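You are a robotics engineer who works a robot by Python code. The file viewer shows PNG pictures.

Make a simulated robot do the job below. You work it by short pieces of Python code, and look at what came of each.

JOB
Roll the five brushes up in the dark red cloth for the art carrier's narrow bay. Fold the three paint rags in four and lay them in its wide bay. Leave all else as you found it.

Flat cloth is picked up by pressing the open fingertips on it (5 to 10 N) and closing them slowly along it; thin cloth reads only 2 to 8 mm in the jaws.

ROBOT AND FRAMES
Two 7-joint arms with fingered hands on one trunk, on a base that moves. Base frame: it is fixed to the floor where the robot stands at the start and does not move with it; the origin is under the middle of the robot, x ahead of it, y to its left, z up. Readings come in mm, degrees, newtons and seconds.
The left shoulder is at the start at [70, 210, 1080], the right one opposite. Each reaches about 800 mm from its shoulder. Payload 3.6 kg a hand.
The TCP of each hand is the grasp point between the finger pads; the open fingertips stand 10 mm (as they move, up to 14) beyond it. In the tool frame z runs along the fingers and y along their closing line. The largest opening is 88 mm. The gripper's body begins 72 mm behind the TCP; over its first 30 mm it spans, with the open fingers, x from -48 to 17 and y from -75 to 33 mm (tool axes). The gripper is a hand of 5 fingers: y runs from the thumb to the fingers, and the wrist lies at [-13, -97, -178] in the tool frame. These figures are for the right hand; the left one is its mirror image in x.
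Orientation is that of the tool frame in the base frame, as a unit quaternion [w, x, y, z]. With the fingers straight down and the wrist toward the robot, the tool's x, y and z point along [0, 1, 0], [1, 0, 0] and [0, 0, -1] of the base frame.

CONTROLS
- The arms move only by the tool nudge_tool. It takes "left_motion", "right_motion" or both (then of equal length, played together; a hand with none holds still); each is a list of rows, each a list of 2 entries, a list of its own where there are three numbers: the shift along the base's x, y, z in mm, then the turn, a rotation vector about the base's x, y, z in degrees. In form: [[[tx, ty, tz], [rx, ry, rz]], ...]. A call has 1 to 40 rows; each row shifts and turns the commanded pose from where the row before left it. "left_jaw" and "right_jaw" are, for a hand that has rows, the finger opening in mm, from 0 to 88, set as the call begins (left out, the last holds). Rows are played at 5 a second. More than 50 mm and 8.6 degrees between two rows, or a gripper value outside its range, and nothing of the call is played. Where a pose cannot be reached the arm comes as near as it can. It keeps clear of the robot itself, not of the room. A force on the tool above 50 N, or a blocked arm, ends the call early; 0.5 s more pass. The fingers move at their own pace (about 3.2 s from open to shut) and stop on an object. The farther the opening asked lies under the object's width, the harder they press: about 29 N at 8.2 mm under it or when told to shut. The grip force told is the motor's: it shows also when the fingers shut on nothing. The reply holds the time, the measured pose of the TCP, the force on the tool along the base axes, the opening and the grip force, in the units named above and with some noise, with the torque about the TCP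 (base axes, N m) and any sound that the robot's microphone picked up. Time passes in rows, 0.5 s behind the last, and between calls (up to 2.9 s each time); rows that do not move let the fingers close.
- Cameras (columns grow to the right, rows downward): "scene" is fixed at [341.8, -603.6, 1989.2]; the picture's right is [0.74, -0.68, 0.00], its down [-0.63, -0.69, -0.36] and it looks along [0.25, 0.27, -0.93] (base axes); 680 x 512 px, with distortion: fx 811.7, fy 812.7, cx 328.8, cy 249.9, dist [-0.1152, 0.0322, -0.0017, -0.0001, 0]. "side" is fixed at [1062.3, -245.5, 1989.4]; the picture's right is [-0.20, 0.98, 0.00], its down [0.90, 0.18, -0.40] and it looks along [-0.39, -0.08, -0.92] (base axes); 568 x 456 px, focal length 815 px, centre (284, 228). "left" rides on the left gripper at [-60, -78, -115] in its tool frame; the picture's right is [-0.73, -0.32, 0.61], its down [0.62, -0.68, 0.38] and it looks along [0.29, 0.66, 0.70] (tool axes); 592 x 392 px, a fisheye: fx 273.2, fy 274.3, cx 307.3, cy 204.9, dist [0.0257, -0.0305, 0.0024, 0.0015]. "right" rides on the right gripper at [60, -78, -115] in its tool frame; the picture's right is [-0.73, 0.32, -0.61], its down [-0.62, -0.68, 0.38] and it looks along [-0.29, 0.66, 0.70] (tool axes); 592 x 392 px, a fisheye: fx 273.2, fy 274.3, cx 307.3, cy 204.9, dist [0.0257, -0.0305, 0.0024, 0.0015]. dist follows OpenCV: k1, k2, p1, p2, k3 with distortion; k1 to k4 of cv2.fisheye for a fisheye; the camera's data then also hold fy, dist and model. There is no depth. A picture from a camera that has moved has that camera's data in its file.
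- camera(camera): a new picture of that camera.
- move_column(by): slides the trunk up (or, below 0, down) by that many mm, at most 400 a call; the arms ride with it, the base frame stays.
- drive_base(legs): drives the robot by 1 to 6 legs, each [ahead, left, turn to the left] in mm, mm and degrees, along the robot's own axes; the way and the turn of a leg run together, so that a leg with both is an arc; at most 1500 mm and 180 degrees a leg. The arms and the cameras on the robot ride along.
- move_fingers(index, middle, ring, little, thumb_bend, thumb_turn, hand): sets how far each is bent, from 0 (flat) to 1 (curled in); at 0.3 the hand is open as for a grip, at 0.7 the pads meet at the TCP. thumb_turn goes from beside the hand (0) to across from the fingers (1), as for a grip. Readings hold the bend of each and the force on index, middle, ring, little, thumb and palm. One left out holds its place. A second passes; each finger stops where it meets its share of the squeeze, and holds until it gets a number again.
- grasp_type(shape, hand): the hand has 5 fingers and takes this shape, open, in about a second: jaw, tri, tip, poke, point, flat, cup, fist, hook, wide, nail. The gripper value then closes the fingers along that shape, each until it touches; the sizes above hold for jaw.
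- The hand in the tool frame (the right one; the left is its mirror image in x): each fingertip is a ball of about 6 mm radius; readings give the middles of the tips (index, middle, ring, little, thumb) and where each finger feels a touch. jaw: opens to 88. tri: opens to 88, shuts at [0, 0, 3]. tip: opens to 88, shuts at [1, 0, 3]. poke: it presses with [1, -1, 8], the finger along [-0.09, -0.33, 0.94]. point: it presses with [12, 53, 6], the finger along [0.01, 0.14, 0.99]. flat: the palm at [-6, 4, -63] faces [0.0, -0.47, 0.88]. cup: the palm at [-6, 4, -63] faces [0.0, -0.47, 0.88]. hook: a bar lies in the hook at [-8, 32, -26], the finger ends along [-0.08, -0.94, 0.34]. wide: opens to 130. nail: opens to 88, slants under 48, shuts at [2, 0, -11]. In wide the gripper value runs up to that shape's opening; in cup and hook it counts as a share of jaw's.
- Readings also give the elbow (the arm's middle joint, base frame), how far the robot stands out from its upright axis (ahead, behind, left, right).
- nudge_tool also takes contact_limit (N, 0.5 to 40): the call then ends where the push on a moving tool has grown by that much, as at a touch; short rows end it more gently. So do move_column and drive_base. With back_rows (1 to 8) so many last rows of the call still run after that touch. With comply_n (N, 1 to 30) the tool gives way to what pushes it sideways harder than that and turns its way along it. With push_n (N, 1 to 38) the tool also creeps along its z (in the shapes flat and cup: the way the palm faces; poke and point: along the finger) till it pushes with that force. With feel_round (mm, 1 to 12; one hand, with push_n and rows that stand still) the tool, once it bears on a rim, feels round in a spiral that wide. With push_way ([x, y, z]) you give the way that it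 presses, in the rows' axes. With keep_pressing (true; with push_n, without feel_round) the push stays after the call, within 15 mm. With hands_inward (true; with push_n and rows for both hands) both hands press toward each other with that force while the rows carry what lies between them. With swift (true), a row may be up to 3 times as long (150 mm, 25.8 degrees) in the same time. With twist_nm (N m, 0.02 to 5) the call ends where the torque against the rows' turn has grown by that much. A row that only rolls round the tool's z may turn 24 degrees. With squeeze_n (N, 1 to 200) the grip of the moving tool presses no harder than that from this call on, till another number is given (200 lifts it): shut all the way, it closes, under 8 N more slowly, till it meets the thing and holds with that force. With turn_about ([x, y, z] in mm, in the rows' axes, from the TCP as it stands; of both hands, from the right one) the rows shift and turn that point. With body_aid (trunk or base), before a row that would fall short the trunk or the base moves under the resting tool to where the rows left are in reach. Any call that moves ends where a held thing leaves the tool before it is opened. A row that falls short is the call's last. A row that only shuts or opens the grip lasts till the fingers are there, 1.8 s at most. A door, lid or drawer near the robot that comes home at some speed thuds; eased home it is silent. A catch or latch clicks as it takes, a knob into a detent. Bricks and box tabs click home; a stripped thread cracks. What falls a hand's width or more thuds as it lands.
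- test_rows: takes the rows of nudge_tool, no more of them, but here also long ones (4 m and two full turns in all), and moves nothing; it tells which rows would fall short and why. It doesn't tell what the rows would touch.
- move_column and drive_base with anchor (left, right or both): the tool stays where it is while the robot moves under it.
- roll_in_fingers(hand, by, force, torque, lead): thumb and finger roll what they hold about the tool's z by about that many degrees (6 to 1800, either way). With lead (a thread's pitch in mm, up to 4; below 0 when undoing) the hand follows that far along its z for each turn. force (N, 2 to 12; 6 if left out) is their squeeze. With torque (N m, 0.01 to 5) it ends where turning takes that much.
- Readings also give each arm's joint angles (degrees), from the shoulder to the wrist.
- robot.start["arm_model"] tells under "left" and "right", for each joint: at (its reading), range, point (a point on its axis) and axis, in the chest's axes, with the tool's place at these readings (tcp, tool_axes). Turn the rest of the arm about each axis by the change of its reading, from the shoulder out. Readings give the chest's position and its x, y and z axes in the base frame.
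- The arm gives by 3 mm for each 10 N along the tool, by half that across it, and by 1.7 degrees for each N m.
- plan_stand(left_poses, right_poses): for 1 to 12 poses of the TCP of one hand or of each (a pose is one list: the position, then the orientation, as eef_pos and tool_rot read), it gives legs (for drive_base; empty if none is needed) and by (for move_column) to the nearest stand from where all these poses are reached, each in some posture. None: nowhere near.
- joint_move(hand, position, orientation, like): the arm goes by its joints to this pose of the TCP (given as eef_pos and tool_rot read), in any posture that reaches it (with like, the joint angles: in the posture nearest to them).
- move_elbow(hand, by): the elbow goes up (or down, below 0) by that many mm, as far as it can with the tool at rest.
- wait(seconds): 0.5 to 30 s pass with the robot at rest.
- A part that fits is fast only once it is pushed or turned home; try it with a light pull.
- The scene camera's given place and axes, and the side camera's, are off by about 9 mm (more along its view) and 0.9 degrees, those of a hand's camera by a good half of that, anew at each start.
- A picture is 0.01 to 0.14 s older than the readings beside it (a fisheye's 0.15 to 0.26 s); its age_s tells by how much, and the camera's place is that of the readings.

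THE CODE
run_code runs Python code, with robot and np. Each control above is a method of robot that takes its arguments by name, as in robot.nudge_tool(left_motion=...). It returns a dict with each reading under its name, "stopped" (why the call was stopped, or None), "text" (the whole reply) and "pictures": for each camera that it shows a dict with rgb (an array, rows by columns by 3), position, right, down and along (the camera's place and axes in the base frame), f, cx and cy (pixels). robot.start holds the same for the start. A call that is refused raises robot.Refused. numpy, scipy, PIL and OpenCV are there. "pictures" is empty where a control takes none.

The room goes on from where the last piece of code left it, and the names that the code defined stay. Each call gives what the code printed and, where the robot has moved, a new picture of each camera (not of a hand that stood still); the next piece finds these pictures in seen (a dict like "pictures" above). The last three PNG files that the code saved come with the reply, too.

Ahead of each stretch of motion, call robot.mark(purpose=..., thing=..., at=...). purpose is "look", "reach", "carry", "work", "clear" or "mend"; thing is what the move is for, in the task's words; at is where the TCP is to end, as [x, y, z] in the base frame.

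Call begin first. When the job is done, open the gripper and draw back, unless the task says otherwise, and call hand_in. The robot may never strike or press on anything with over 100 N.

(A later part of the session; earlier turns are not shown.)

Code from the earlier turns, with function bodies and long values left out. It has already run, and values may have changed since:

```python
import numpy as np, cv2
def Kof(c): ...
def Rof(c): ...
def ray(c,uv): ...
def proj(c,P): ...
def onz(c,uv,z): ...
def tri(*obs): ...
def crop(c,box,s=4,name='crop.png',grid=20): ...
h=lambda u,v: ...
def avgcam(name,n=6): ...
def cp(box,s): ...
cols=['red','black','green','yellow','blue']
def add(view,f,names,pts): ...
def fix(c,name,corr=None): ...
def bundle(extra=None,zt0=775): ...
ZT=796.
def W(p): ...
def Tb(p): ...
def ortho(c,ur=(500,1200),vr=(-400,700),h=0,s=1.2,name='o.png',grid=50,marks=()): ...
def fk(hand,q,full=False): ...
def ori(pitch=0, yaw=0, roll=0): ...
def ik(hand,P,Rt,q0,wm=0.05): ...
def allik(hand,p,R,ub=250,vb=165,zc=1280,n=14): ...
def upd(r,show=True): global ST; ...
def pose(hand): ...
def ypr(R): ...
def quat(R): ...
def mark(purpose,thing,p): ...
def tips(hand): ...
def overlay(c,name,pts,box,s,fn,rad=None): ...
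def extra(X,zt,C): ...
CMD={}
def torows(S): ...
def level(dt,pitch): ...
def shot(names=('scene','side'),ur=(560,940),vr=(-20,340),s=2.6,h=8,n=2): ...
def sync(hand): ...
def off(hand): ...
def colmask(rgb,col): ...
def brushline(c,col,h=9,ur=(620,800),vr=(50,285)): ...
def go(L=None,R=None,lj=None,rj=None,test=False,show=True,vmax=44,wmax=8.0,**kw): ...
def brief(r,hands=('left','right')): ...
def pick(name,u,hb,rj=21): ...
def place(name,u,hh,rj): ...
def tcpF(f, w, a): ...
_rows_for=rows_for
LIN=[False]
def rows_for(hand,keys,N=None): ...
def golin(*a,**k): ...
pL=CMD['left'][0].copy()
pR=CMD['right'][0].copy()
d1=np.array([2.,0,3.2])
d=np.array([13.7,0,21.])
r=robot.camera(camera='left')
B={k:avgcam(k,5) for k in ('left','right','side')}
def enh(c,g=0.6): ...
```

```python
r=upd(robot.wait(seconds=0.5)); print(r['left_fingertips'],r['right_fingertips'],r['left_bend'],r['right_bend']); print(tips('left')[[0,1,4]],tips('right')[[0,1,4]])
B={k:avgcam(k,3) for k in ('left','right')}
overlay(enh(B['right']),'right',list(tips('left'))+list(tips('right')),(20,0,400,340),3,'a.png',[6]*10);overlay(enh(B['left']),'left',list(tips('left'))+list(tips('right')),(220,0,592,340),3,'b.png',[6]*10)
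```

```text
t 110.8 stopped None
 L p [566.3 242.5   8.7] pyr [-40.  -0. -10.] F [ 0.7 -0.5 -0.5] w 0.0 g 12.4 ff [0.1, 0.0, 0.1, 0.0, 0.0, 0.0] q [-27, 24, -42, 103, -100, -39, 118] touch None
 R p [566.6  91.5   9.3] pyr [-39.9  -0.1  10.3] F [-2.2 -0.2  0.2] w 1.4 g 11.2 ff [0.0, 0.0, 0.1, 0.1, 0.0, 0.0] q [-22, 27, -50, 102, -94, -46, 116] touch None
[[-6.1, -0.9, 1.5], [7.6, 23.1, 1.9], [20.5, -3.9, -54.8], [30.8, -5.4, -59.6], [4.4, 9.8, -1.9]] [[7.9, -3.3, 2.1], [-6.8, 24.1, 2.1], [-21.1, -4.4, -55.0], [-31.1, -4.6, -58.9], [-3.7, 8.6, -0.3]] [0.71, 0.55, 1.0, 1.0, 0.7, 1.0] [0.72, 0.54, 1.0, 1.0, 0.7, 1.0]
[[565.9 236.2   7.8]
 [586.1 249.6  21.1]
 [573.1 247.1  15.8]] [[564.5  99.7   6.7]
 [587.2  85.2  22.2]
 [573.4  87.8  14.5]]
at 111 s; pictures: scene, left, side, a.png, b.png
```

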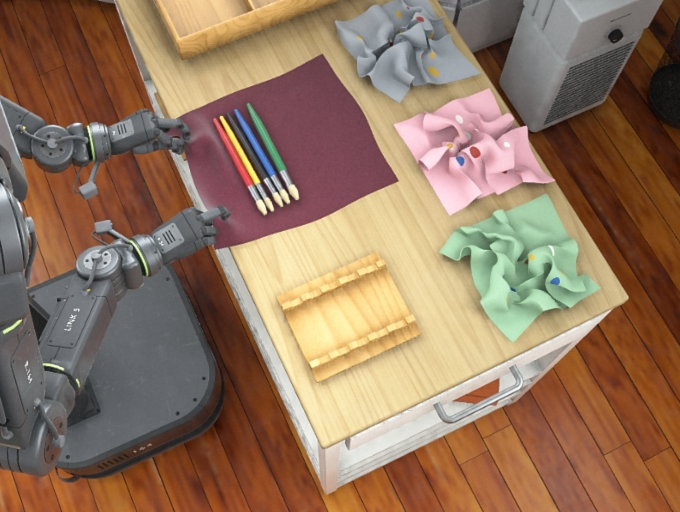

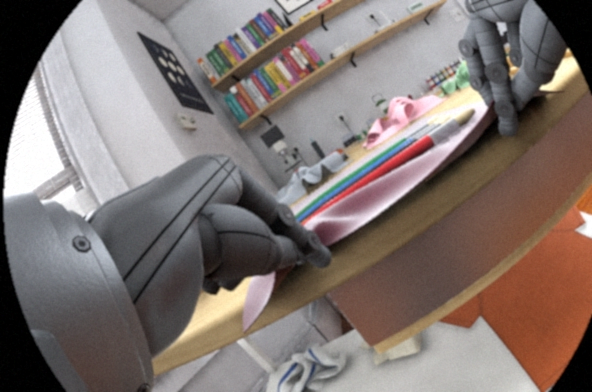

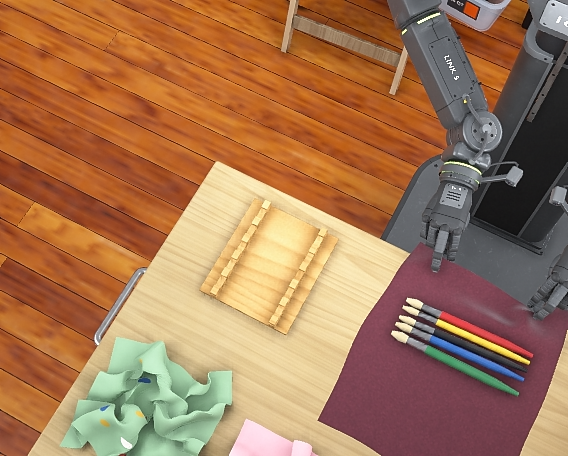

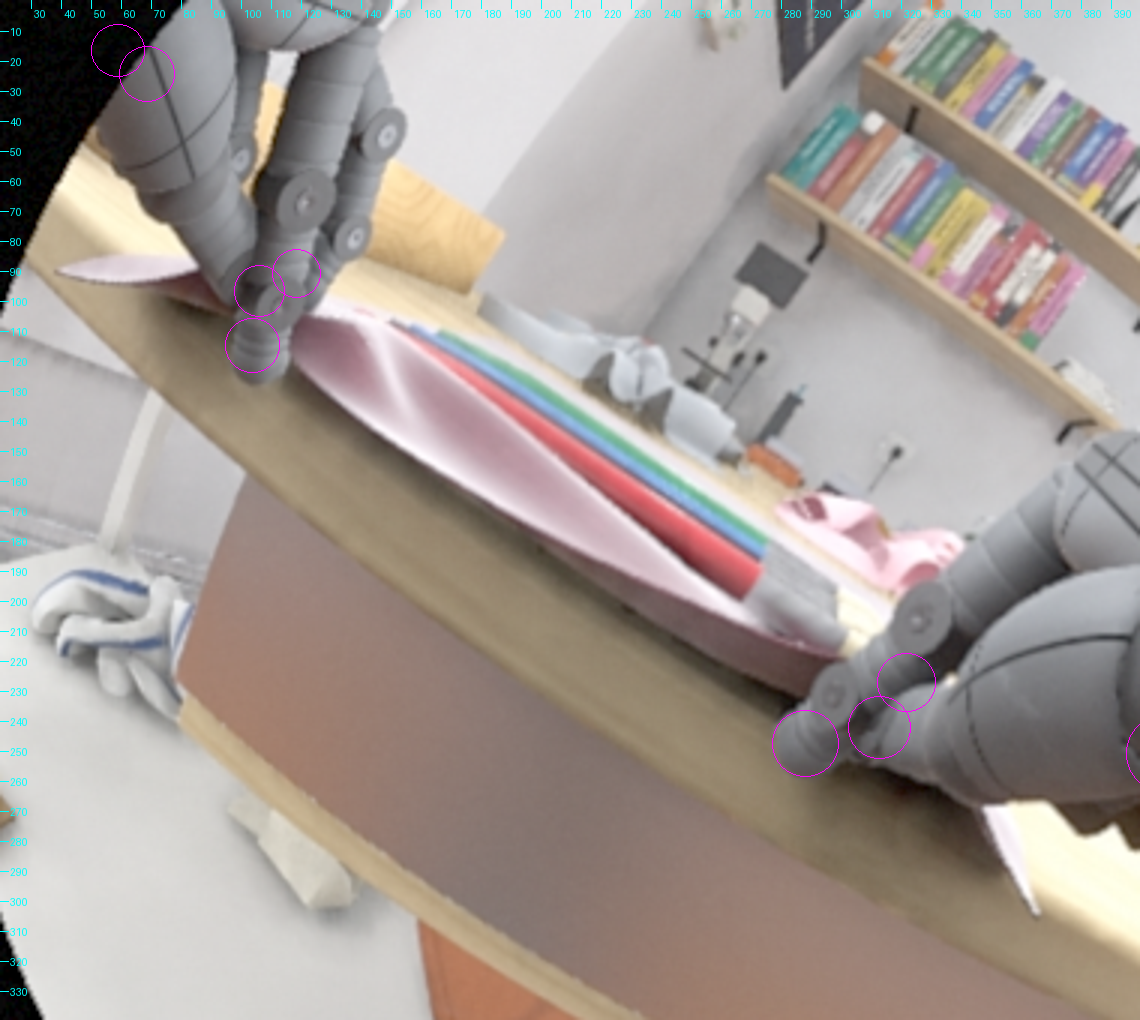

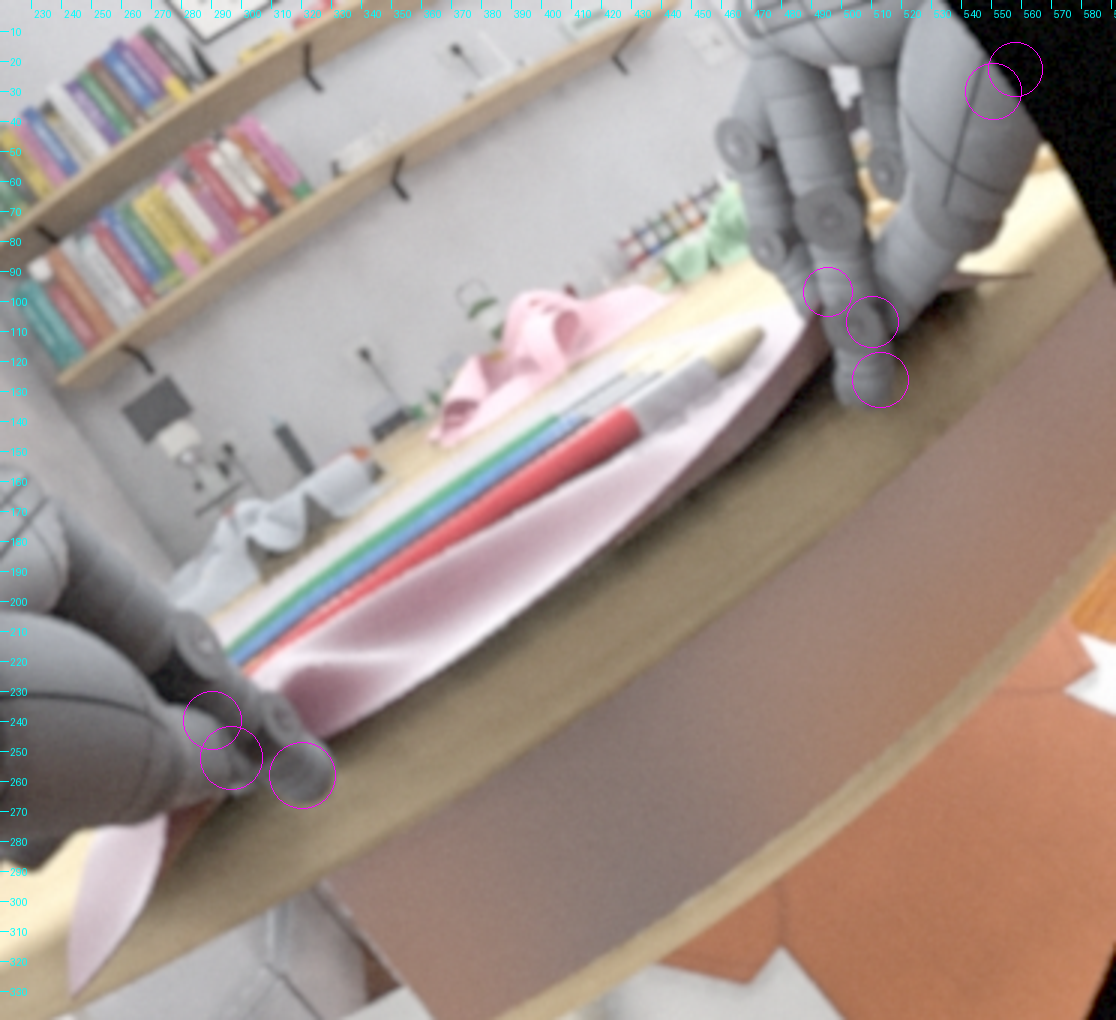

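```python
PIN={'left':np.array([6,16.5,0.]),'right':np.array([-5.3,16.4,0.9])}
def at(hand,pt,a): return np.array(pt,float)-ori(*a)@PIN[hand]
def pinpos(hand): p,R=pose(hand); return p+R@PIN[hand]
print(pinpos('left'),pinpos('right'))
def both(keys,vL,vR,roll=10):
    L=[(k,at('left',(u,vL,h),(ph,0,-roll)),(ph,0,-roll)) for k,u,h,ph in keys]
    R=[(k,at('right',(u,vR,h),(ph,0,roll)),(ph,0,roll)) for k,u,h,ph in keys]
    return L,R
L,R=both([(4,588,38,-36),(8,608,58,-26)],248.3,86.5)
mark('work','the dark red cloth',R[-1][1])
r=go(L,R); print(r['left_fingertips'],r['right_fingertips'])
```

```text
[579.6 248.4  18.5] [580.4  86.5  18.4]
t 112.9 stopped None
 L p [592.2 243.2  51.7] pyr [-26.1   0.1  -9.9] F [ 0.1 -0.4 -0.1] w 0.0 g 12.3 ff [0.0, 0.0, 0.0, 0.0, 0.0, 0.0] q [-26, 23, -36, 120, -51, -39, 71] touch None
 R p [591.4  92.4  52.6] pyr [-26.4   0.3   9.8] F [-1.4 -0.2 -0.3] w 5.5 g 0.0 ff [0.0, 0.1, 0.0, 0.1, 0.0, 0.1] q [-20, 28, -45, 120, -53, -46, 78] touch None
[[-6.1, -0.9, 1.5], [7.6, 23.1, 1.9], [20.5, -3.9, -54.8], [30.8, -5.4, -59.6], [4.4, 9.8, -1.9]] [[6.0, -0.7, 2.0], [-7.0, 30.6, 2.9], [-21.1, -3.7, -54.2], [-31.1, -4.6, -58.9], [-3.4, 3.1, 0.3]]
at 113 s; pictures: scene, right, left, side
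```

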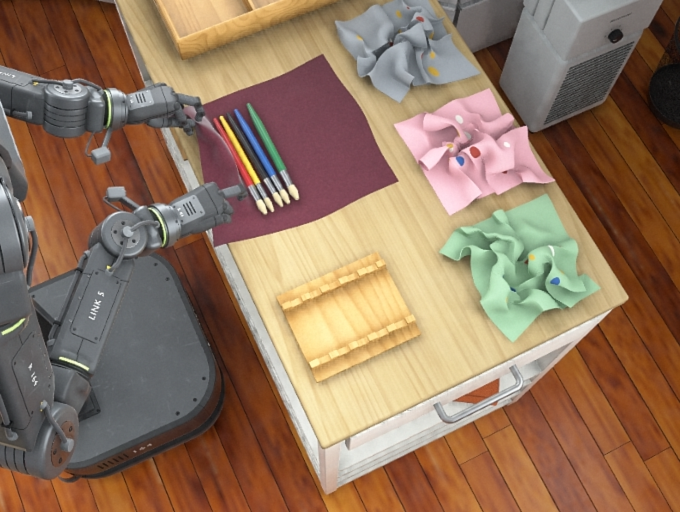

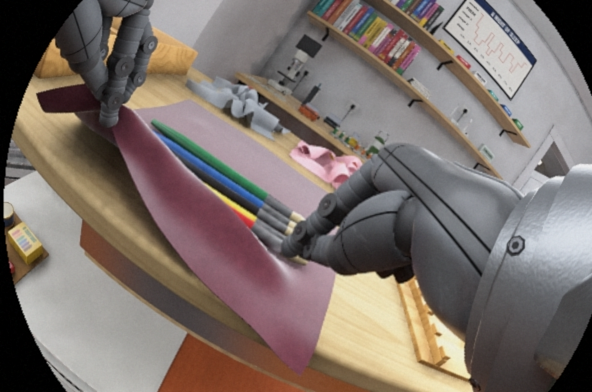

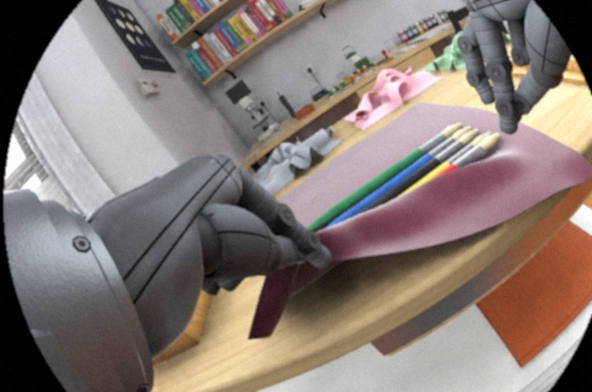

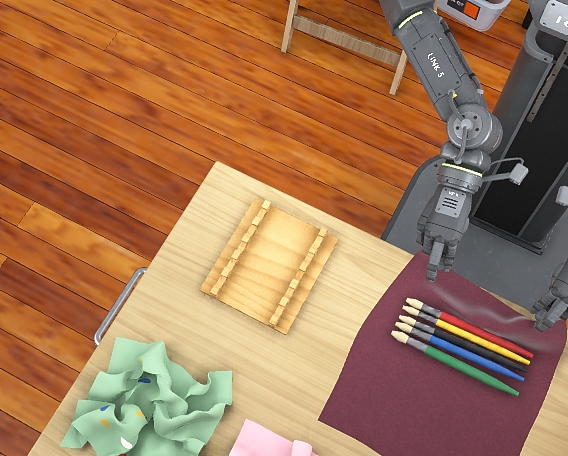

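```python
B={k:avgcam(k,4) for k in ('left','right','scene','side')}
crop(enh(B['right'],.7),(20,40,360,385),3,'a.png',10);crop(enh(B['left'],.7),(230,60,592,350),3,'b.png',10);crop(enh(B['scene'],.7),(140,70,320,260),6,'c.png',10)
```

```text
at 113 s; pictures: a.png, b.png, c.png
```

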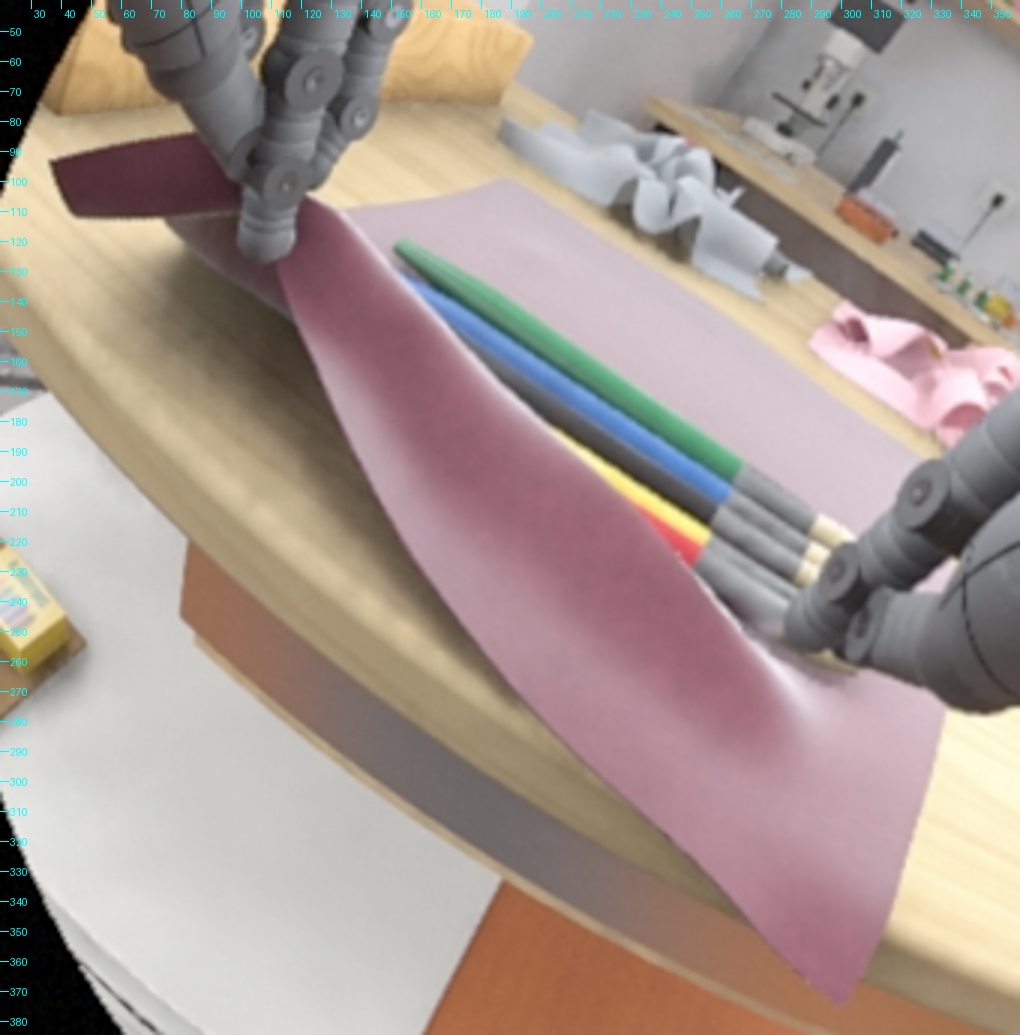

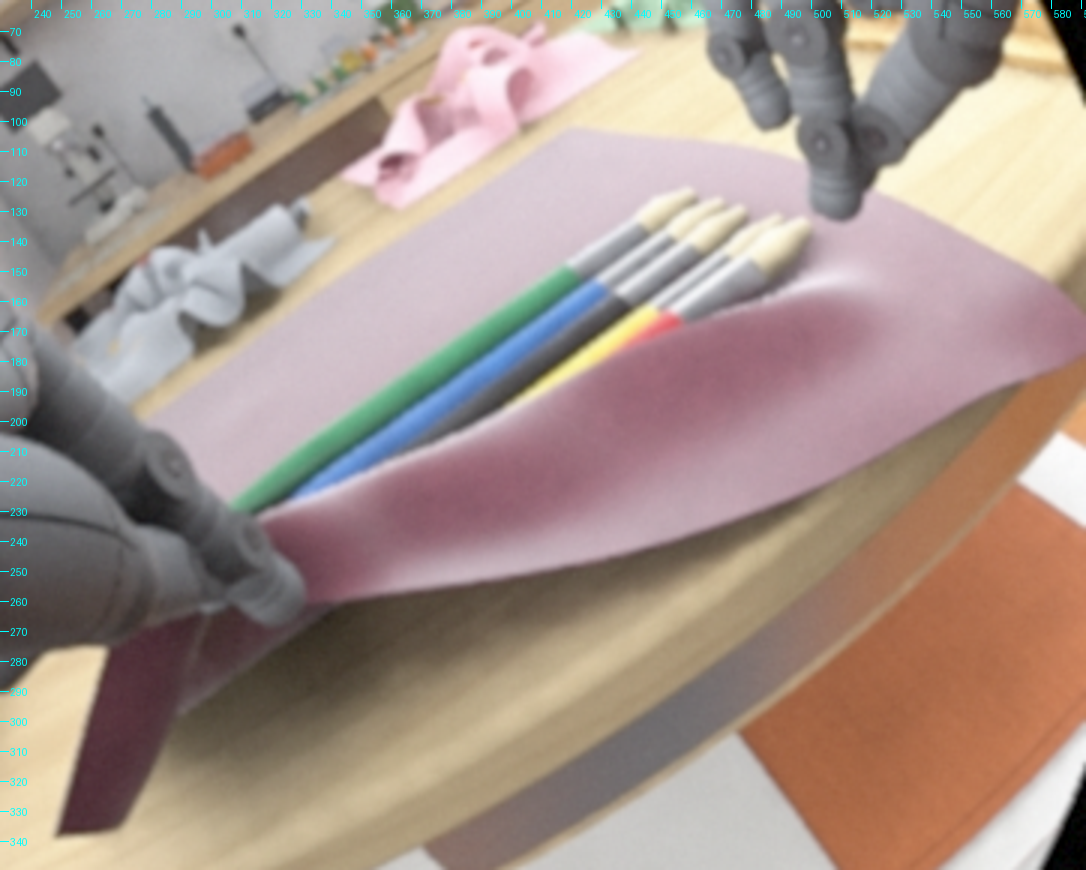

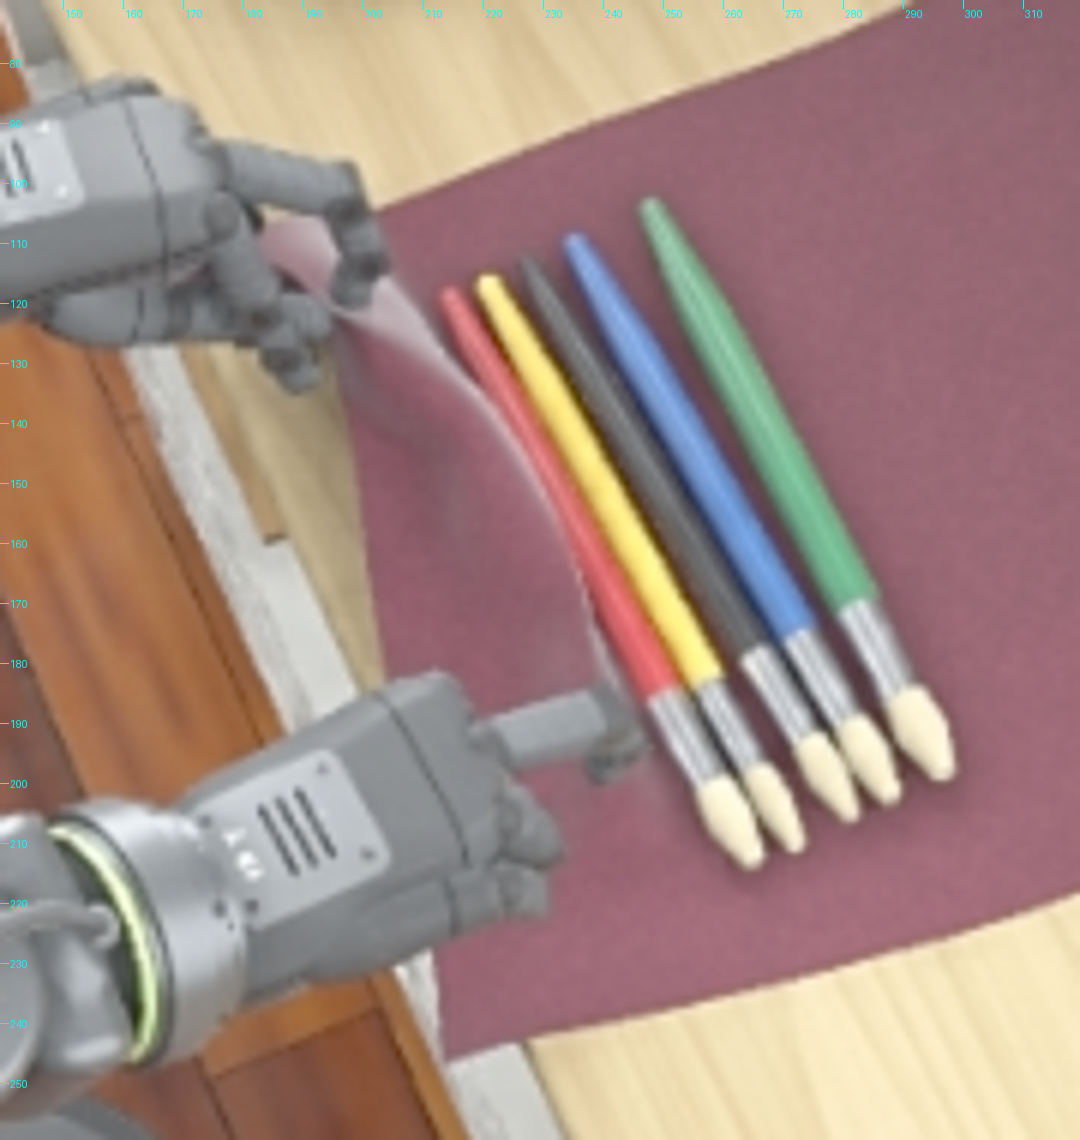

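```python
def curvetri(cA,ptsA,cB,ptsB):
    ptsB=np.array(ptsB,float); t=np.linspace(0,len(ptsB)-1,300); Q=np.c_[[np.interp(t,np.arange(len(ptsB)),ptsB[:,i]) for i in (0,1)]].T
    dB=ray(cB,Q); out=[]
    for p in ptsA:
        dA=ray(cA,p)[0]; n=np.cross(dA,dB); n/=np.linalg.norm(n,axis=1,keepdims=True)
        e=np.abs(n@(cB['position']-cA['position'])); i=e.argmin()
        P,_=tri((cA,p),(cB,Q[i])); out.append(np.r_[Tb(P),e[i]])
    return np.array(out)
F={k:fix(B[k],k) for k in B}
fr=cp((20,40),3);fl_=cp((230,60),3);fs=cp((140,70),6)
eR=[fr(*p) for p in [(278,262),(300,330),(340,430),(390,520),(450,610),(520,695),(600,775),(690,860),(770,935),(843,1005)]]
eS=[fs(*p) for p in [(325,290),(332,320),(345,390),(358,480),(372,580),(385,680),(432,925),(443,1060)]]
eL=[fl_(*p) for p in [(305,603),(400,594),(520,577),(640,550),(760,513),(860,472),(960,410),(1020,382),(1086,352)]]
print(curvetri(F['right'],eR,F['scene'],eS)); print(curvetri(F['left'],eL,F['scene'],eS))
print(Tb(tri((F['right'],fr(50,160)),(F['left'],fl_(55,836)))[0]))
print(tips('left'))
```

```text
[[607.1 239.9  36.9   0.2]
 [602.6 224.1  29.4   0.2]
 [595.9 201.6  20.1   0.1]
 [589.8 180.3  14.3   0.2]
 [583.4 158.7   9.8   0.4]
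 [578.5 137.7   6.2   0.2]
 [573.7 116.3   4.3   0.3]
 [568.3  93.1   2.2   0.2]
 [561.8  72.4   0.8   0.2]
 [554.9  52.9  -1.2   0.9]]
[[606.3 236.8  35.3   0.2]
 [601.3 219.4  28.2   0.1]
 [594.8 197.2  20.3   0.2]
 [588.1 174.2  14.2   0.2]
 [581.3 149.9   9.3   0.3]
 [576.  126.3   4.9   0.3]
 [569.9  99.    4.6   0.3]
 [565.   81.6   2.2   0. ]
 [557.9  60.8  -0.5   0.1]]
[570.  293.9  42.8]
[[591.6 236.9  50.9]
 [614.3 250.4  59. ]
 [566.4 272.8  95.3]
 [563.8 283.7  97.3]
 [600.5 247.9  57. ]]
at 113 s; pictures: none, as the robot has not moved
```

```python
print(Tb(onz(F['scene'],[fs(443,1060)],ZT-2)),Tb(onz(F['right'],[fr(843,1005)],ZT-2)),Tb(tri((F['scene'],fs(443,1060)),(F['right'],fr(843,1005)))[0]))
for ph in (-70,-60):
    a=(ph,0,0)
    go(R=[(6,(545,60,50),(ph*.8,0,3)),(11,(537,52,6),a),(15,(562,52,4),a)],test=True)
```

```text
[[555.3  53.5  -2. ]] [[555.1  52.2  -2. ]] [554.9  52.9  -1.2]
15 every row is in reach
right fingertips at the last pose, as now bent (base frame): [[554.0, -112.0, 799.0], [562.0, -127.0, 828.0], [497.0, -122.0, 814.0], [490.0, -129.0, 814.0], [551.0, -120.0, 802.0]]
15 every row is in reach
right fingertips at the last pose, as now bent (base frame): [[554.0, -111.0, 799.0], [566.0, -129.0, 825.0], [500.0, -122.0, 822.0], [493.0, -130.0, 823.0], [551.0, -120.0, 802.0]]
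at 113 s; pictures: scene, side
```

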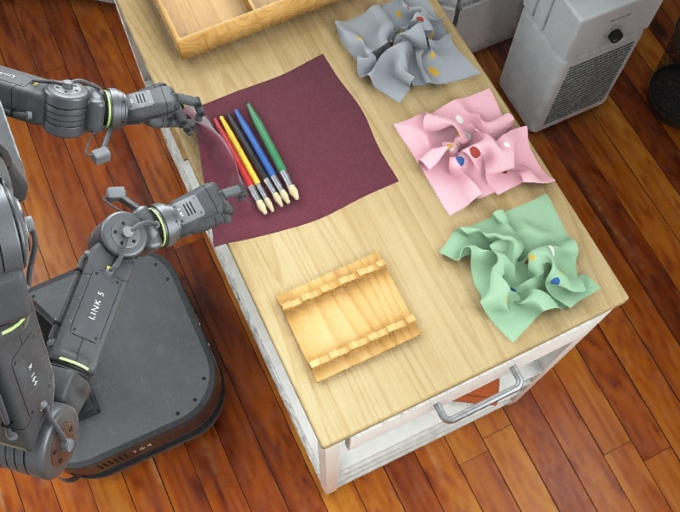

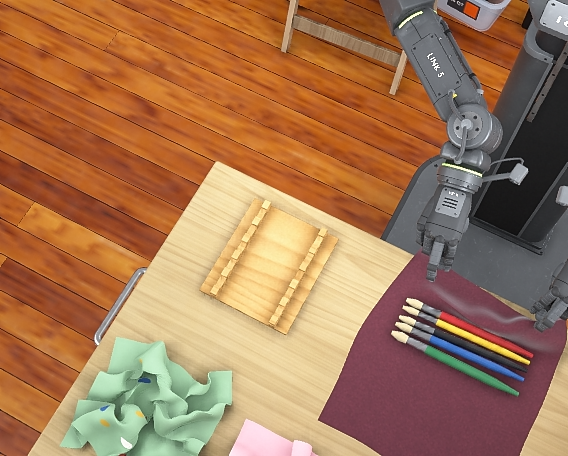

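```python
a=(-45,0,0)
mark('mend','the dark red cloth',tcpF((583,76,16),72,a))
r=upd(robot.grasp_type(shape='jaw',hand='right'),False)
r=go(R=[(4,tcpF((600,80,52),72,a),(-42,0,2)),(9,tcpF((600,76,14),72,a),a),(11,tcpF((599,76,9.6),72,a),a)],rj=72,squeeze_n=200); print(tips('right'))
r=go(R=[(6,tcpF((582,76,9.6),72,a),a),(8,tcpF((581,76,17),72,a),a)]); print(tips('right'))
```

```text
t 116.7 stopped None
 R p [566.   76.7 -17.2] pyr [-45.   -0.2  -0.1] F [-1.1 -0.8  0.5] w 73.4 g 0.1 ff [0.1, 0.0, 0.1, 0.1, 0.0, 0.1] q [-21, 21, -50, 91, -104, -55, 119] touch None
[[598.   82.1   9.1]
 [599.   67.   10. ]
 [596.   53.5  12.4]
 [586.1  40.6  21.8]
 [536.4  77.1 -49.5]]
t 118.8 stopped None
 R p [548.4  76.4 -10. ] pyr [-44.9  -0.1  -0.1] F [-1.3 -0.4 -0.5] w 72.5 g 0.2 ff [0.0, 0.0, 0.0, 0.0, 0.0, 0.1] q [-23, 22, -50, 93, -105, -57, 118] touch None
[[580.1  81.3  18.1]
 [579.7  66.   17.5]
 [578.5  53.3  19.5]
 [568.7  40.4  29. ]
 [518.7  76.8 -42.2]]
at 119 s; pictures: scene, right, side
```

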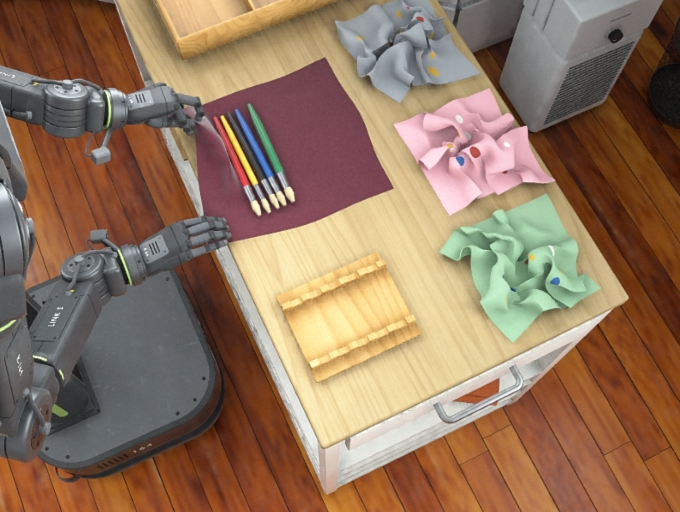

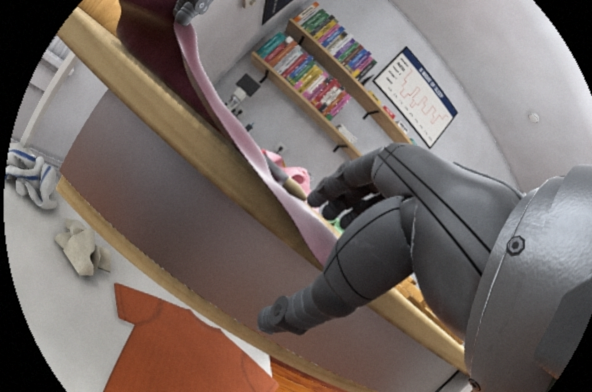

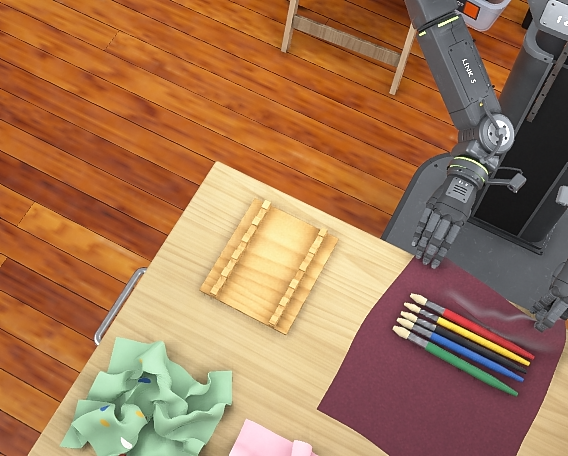

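```python
B={k:avgcam(k,4) for k in ('left','right','scene','side')}
crop(enh(B['right'],.7),(150,0,400,340),3,'a.png',10);crop(enh(B['left'],.7),(280,60,592,350),3,'b.png',10);crop(enh(B['scene'],.7),(140,70,320,270),5,'c.png',10)
```

```text
at 119 s; pictures: a.png, b.png, c.png
```

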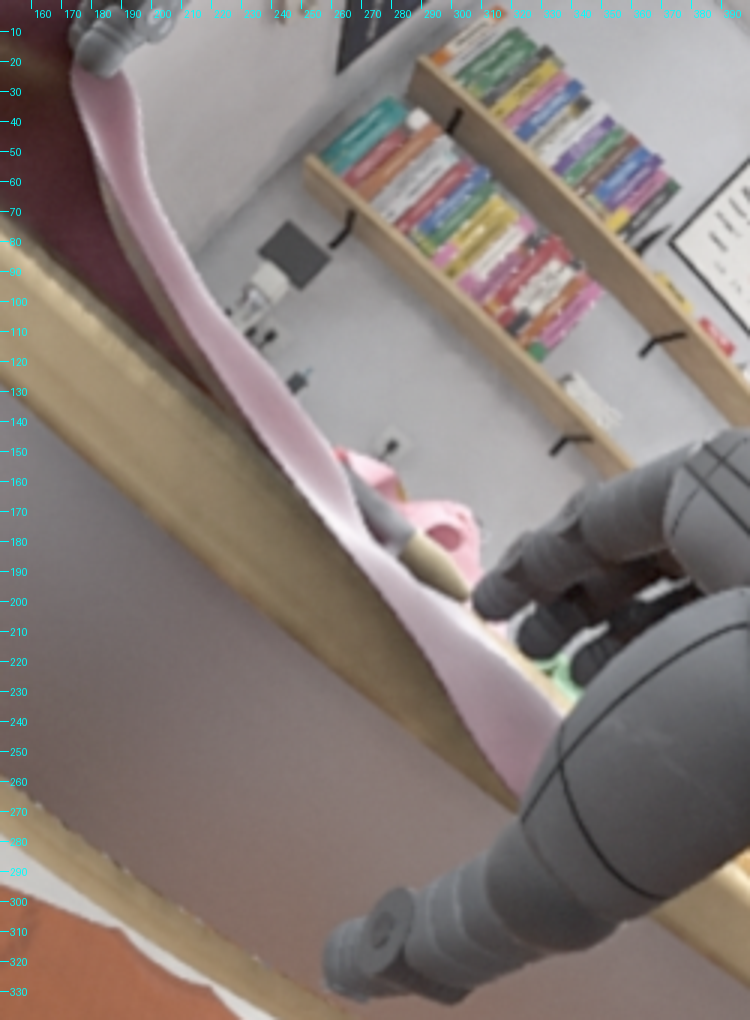

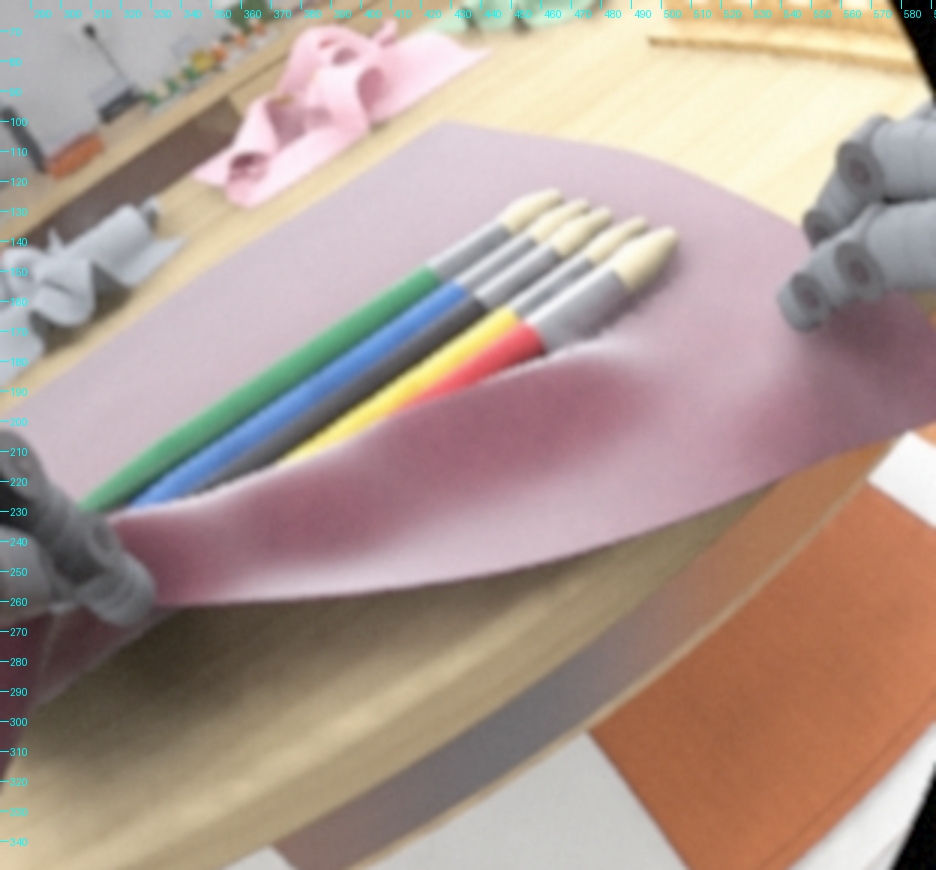

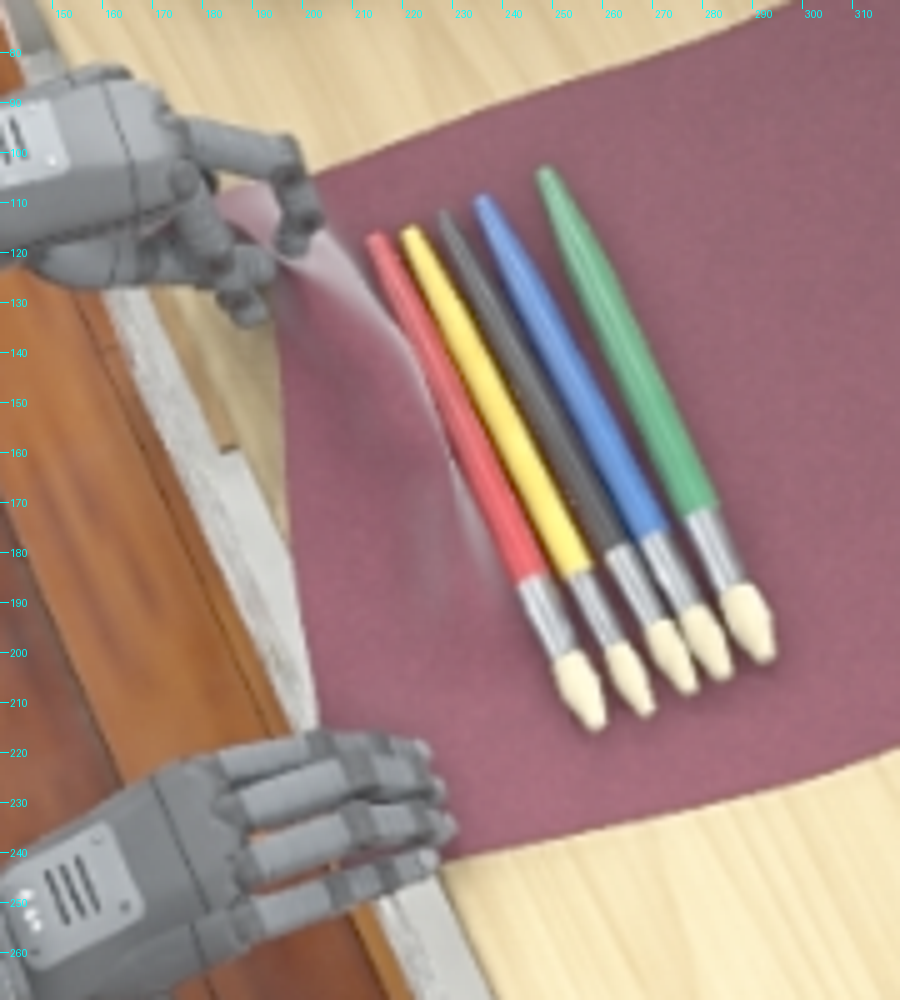

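```python
F={k:fix(B[k],k) for k in B}
fr=cp((150,0),3);fl_=cp((280,60),3);fs=cp((140,70),5)
eR=[fr(*p) for p in [(73,100),(110,200),(170,320),(250,430),(340,543),(410,635),(460,715),(520,815)]]
eL=[fl_(*p) for p in [(155,606),(300,601),(450,583),(600,545),(700,510),(800,472),(880,442),(935,420)]]
eS=[fs(*p) for p in [(276,270),(280,380),(288,520),(300,620),(318,728)]]
print(curvetri(F['right'],eR,F['left'],eL)); print(curvetri(F['left'],eL,F['scene'],eS))
for col in cols: print(col,brushline(F['scene'],col,ur=(600,760)))
```

```text
[[599.6 234.2  37.9   0. ]
 [588.6 203.3  24.8   0. ]
 [579.6 171.8  13.9   0.1]
 [570.7 143.5   8.2   0.1]
 [562.5 116.6   3.6   0.1]
 [555.8  96.4  -0.4   0.1]
 [552.2  79.8  -5.5   0.1]
 [556.   58.3 -16.5   9.6]]
[[603.6 236.9  36.4   0. ]
 [593.2 211.5  26.2   0.1]
 [583.1 185.3  17.6   0.2]
 [573.9 157.3  11.4   0.1]
 [567.9 136.5   7.6   0.2]
 [561.8 112.5   2.2   0. ]
 [554.6 102.4   9.2  13.6]
 [549.2  97.2  16.   24.2]]
red {'u': np.float64(646.1), 'yaw': np.float64(-2.1), 'vend': np.float64(265.0), 'n': 4393}
black {'u': np.float64(681.3), 'yaw': np.float64(17.2), 'vend': np.float64(285.0), 'n': 4726}
green {'u': np.float64(705.9), 'yaw': np.float64(-2.4), 'vend': np.float64(265.0), 'n': 5873}
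yellow {'u': np.float64(659.5), 'yaw': np.float64(0.0), 'vend': np.float64(263.9), 'n': 4132}
blue {'u': np.float64(686.5), 'yaw': np.float64(0.2), 'vend': np.float64(265.5), 'n': 5913}
at 119 s; pictures: none, as the robot has not moved
```

```python
mark('reach','the near edge of the dark red cloth',(561.5,80,2.5))
r=go(R=[(6,(561.5,80,2.5),(-66,0,0)),(16,None)],rj=0,squeeze_n=200); print(r['right_fingertips'],tips('right'))
B={k:avgcam(k,2) for k in ('left','right')}
crop(enh(B['right'],.7),(150,0,450,340),3,'a.png',10);crop(enh(B['left'],.7),(280,60,592,350),3,'b.png',10)
```

```text
t 122.5 stopped None
 R p [560.   80.6   3.1] pyr [-66.1   0.2  -0.5] F [-2.9 -0.8  0.7] w 0.0 g 28.7 ff [0.1, 0.0, 0.1, 0.1, 0.0, 0.0] q [-17, 16, -53, 74, -126, -75, 136] touch None
[[5.0, 2.0, 3.5], [-8.7, -0.8, 2.8], [-23.3, -2.6, 0.2], [-35.7, -0.6, -9.9], [0.1, -2.3, 2.1]] [[564.   85.5   3.5]
 [562.2  71.8   1.3]
 [559.   57.3   0.7]
 [550.5  44.9   6.7]
 [561.   80.7   0.1]]
at 123 s; pictures: scene, right, side, a.png, b.png
```

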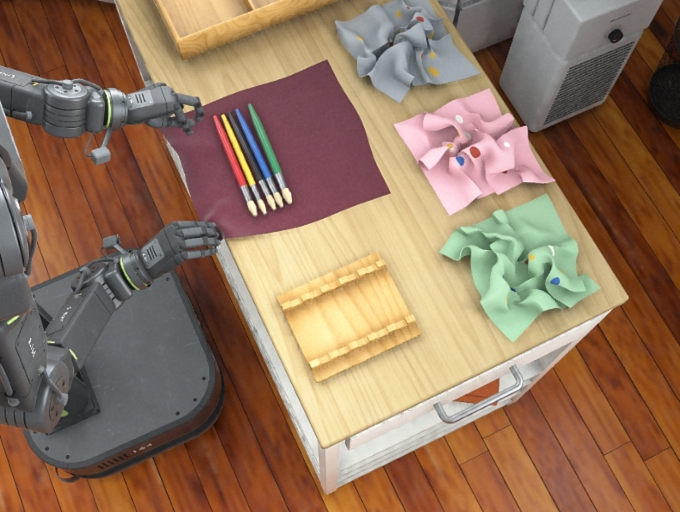

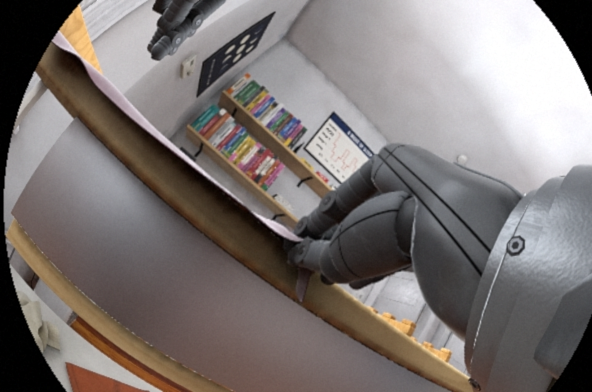

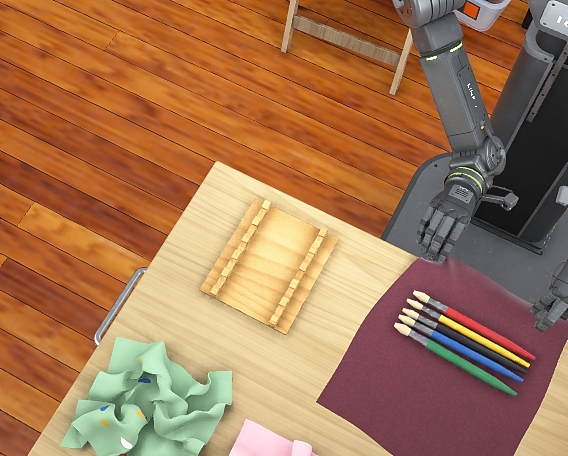

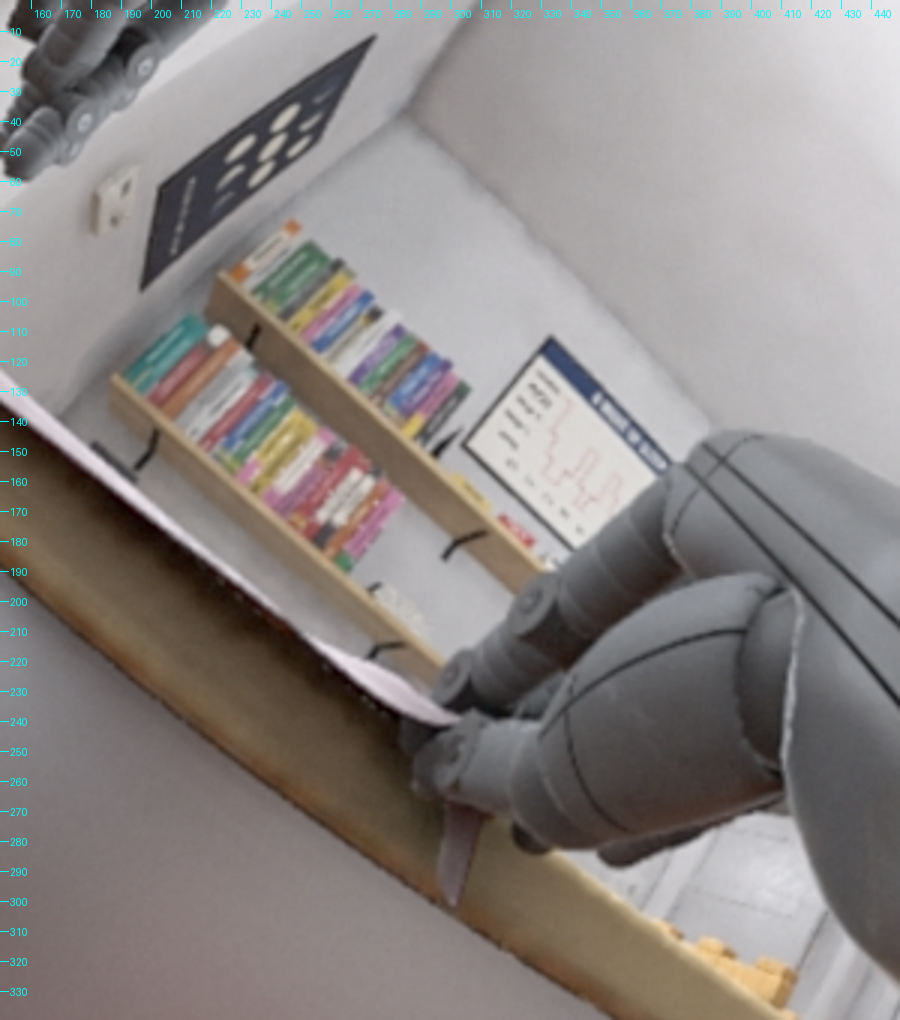

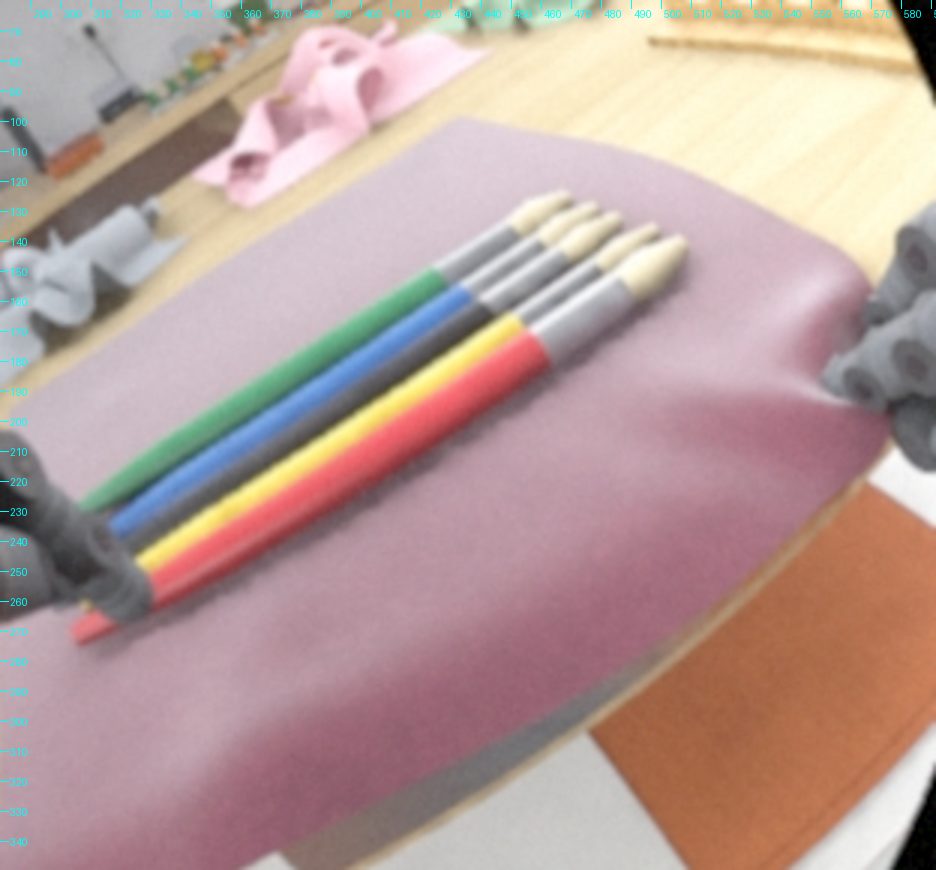

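```python
B={k:avgcam(k,3) for k in ('left','right','scene','side')}
F={k:fix(B[k],k) for k in B}
ortho(enh(F['scene'],.7),(520,900),(0,340),0,3,'a.png',25)
ortho(enh(F['left'],.7),(520,900),(0,340),0,3,'b.png',25)
crop(enh(B['right'],.7),(20,0,320,280),3,'c.png',10)
```

```text
at 123 s; pictures: a.png, b.png, c.png
```

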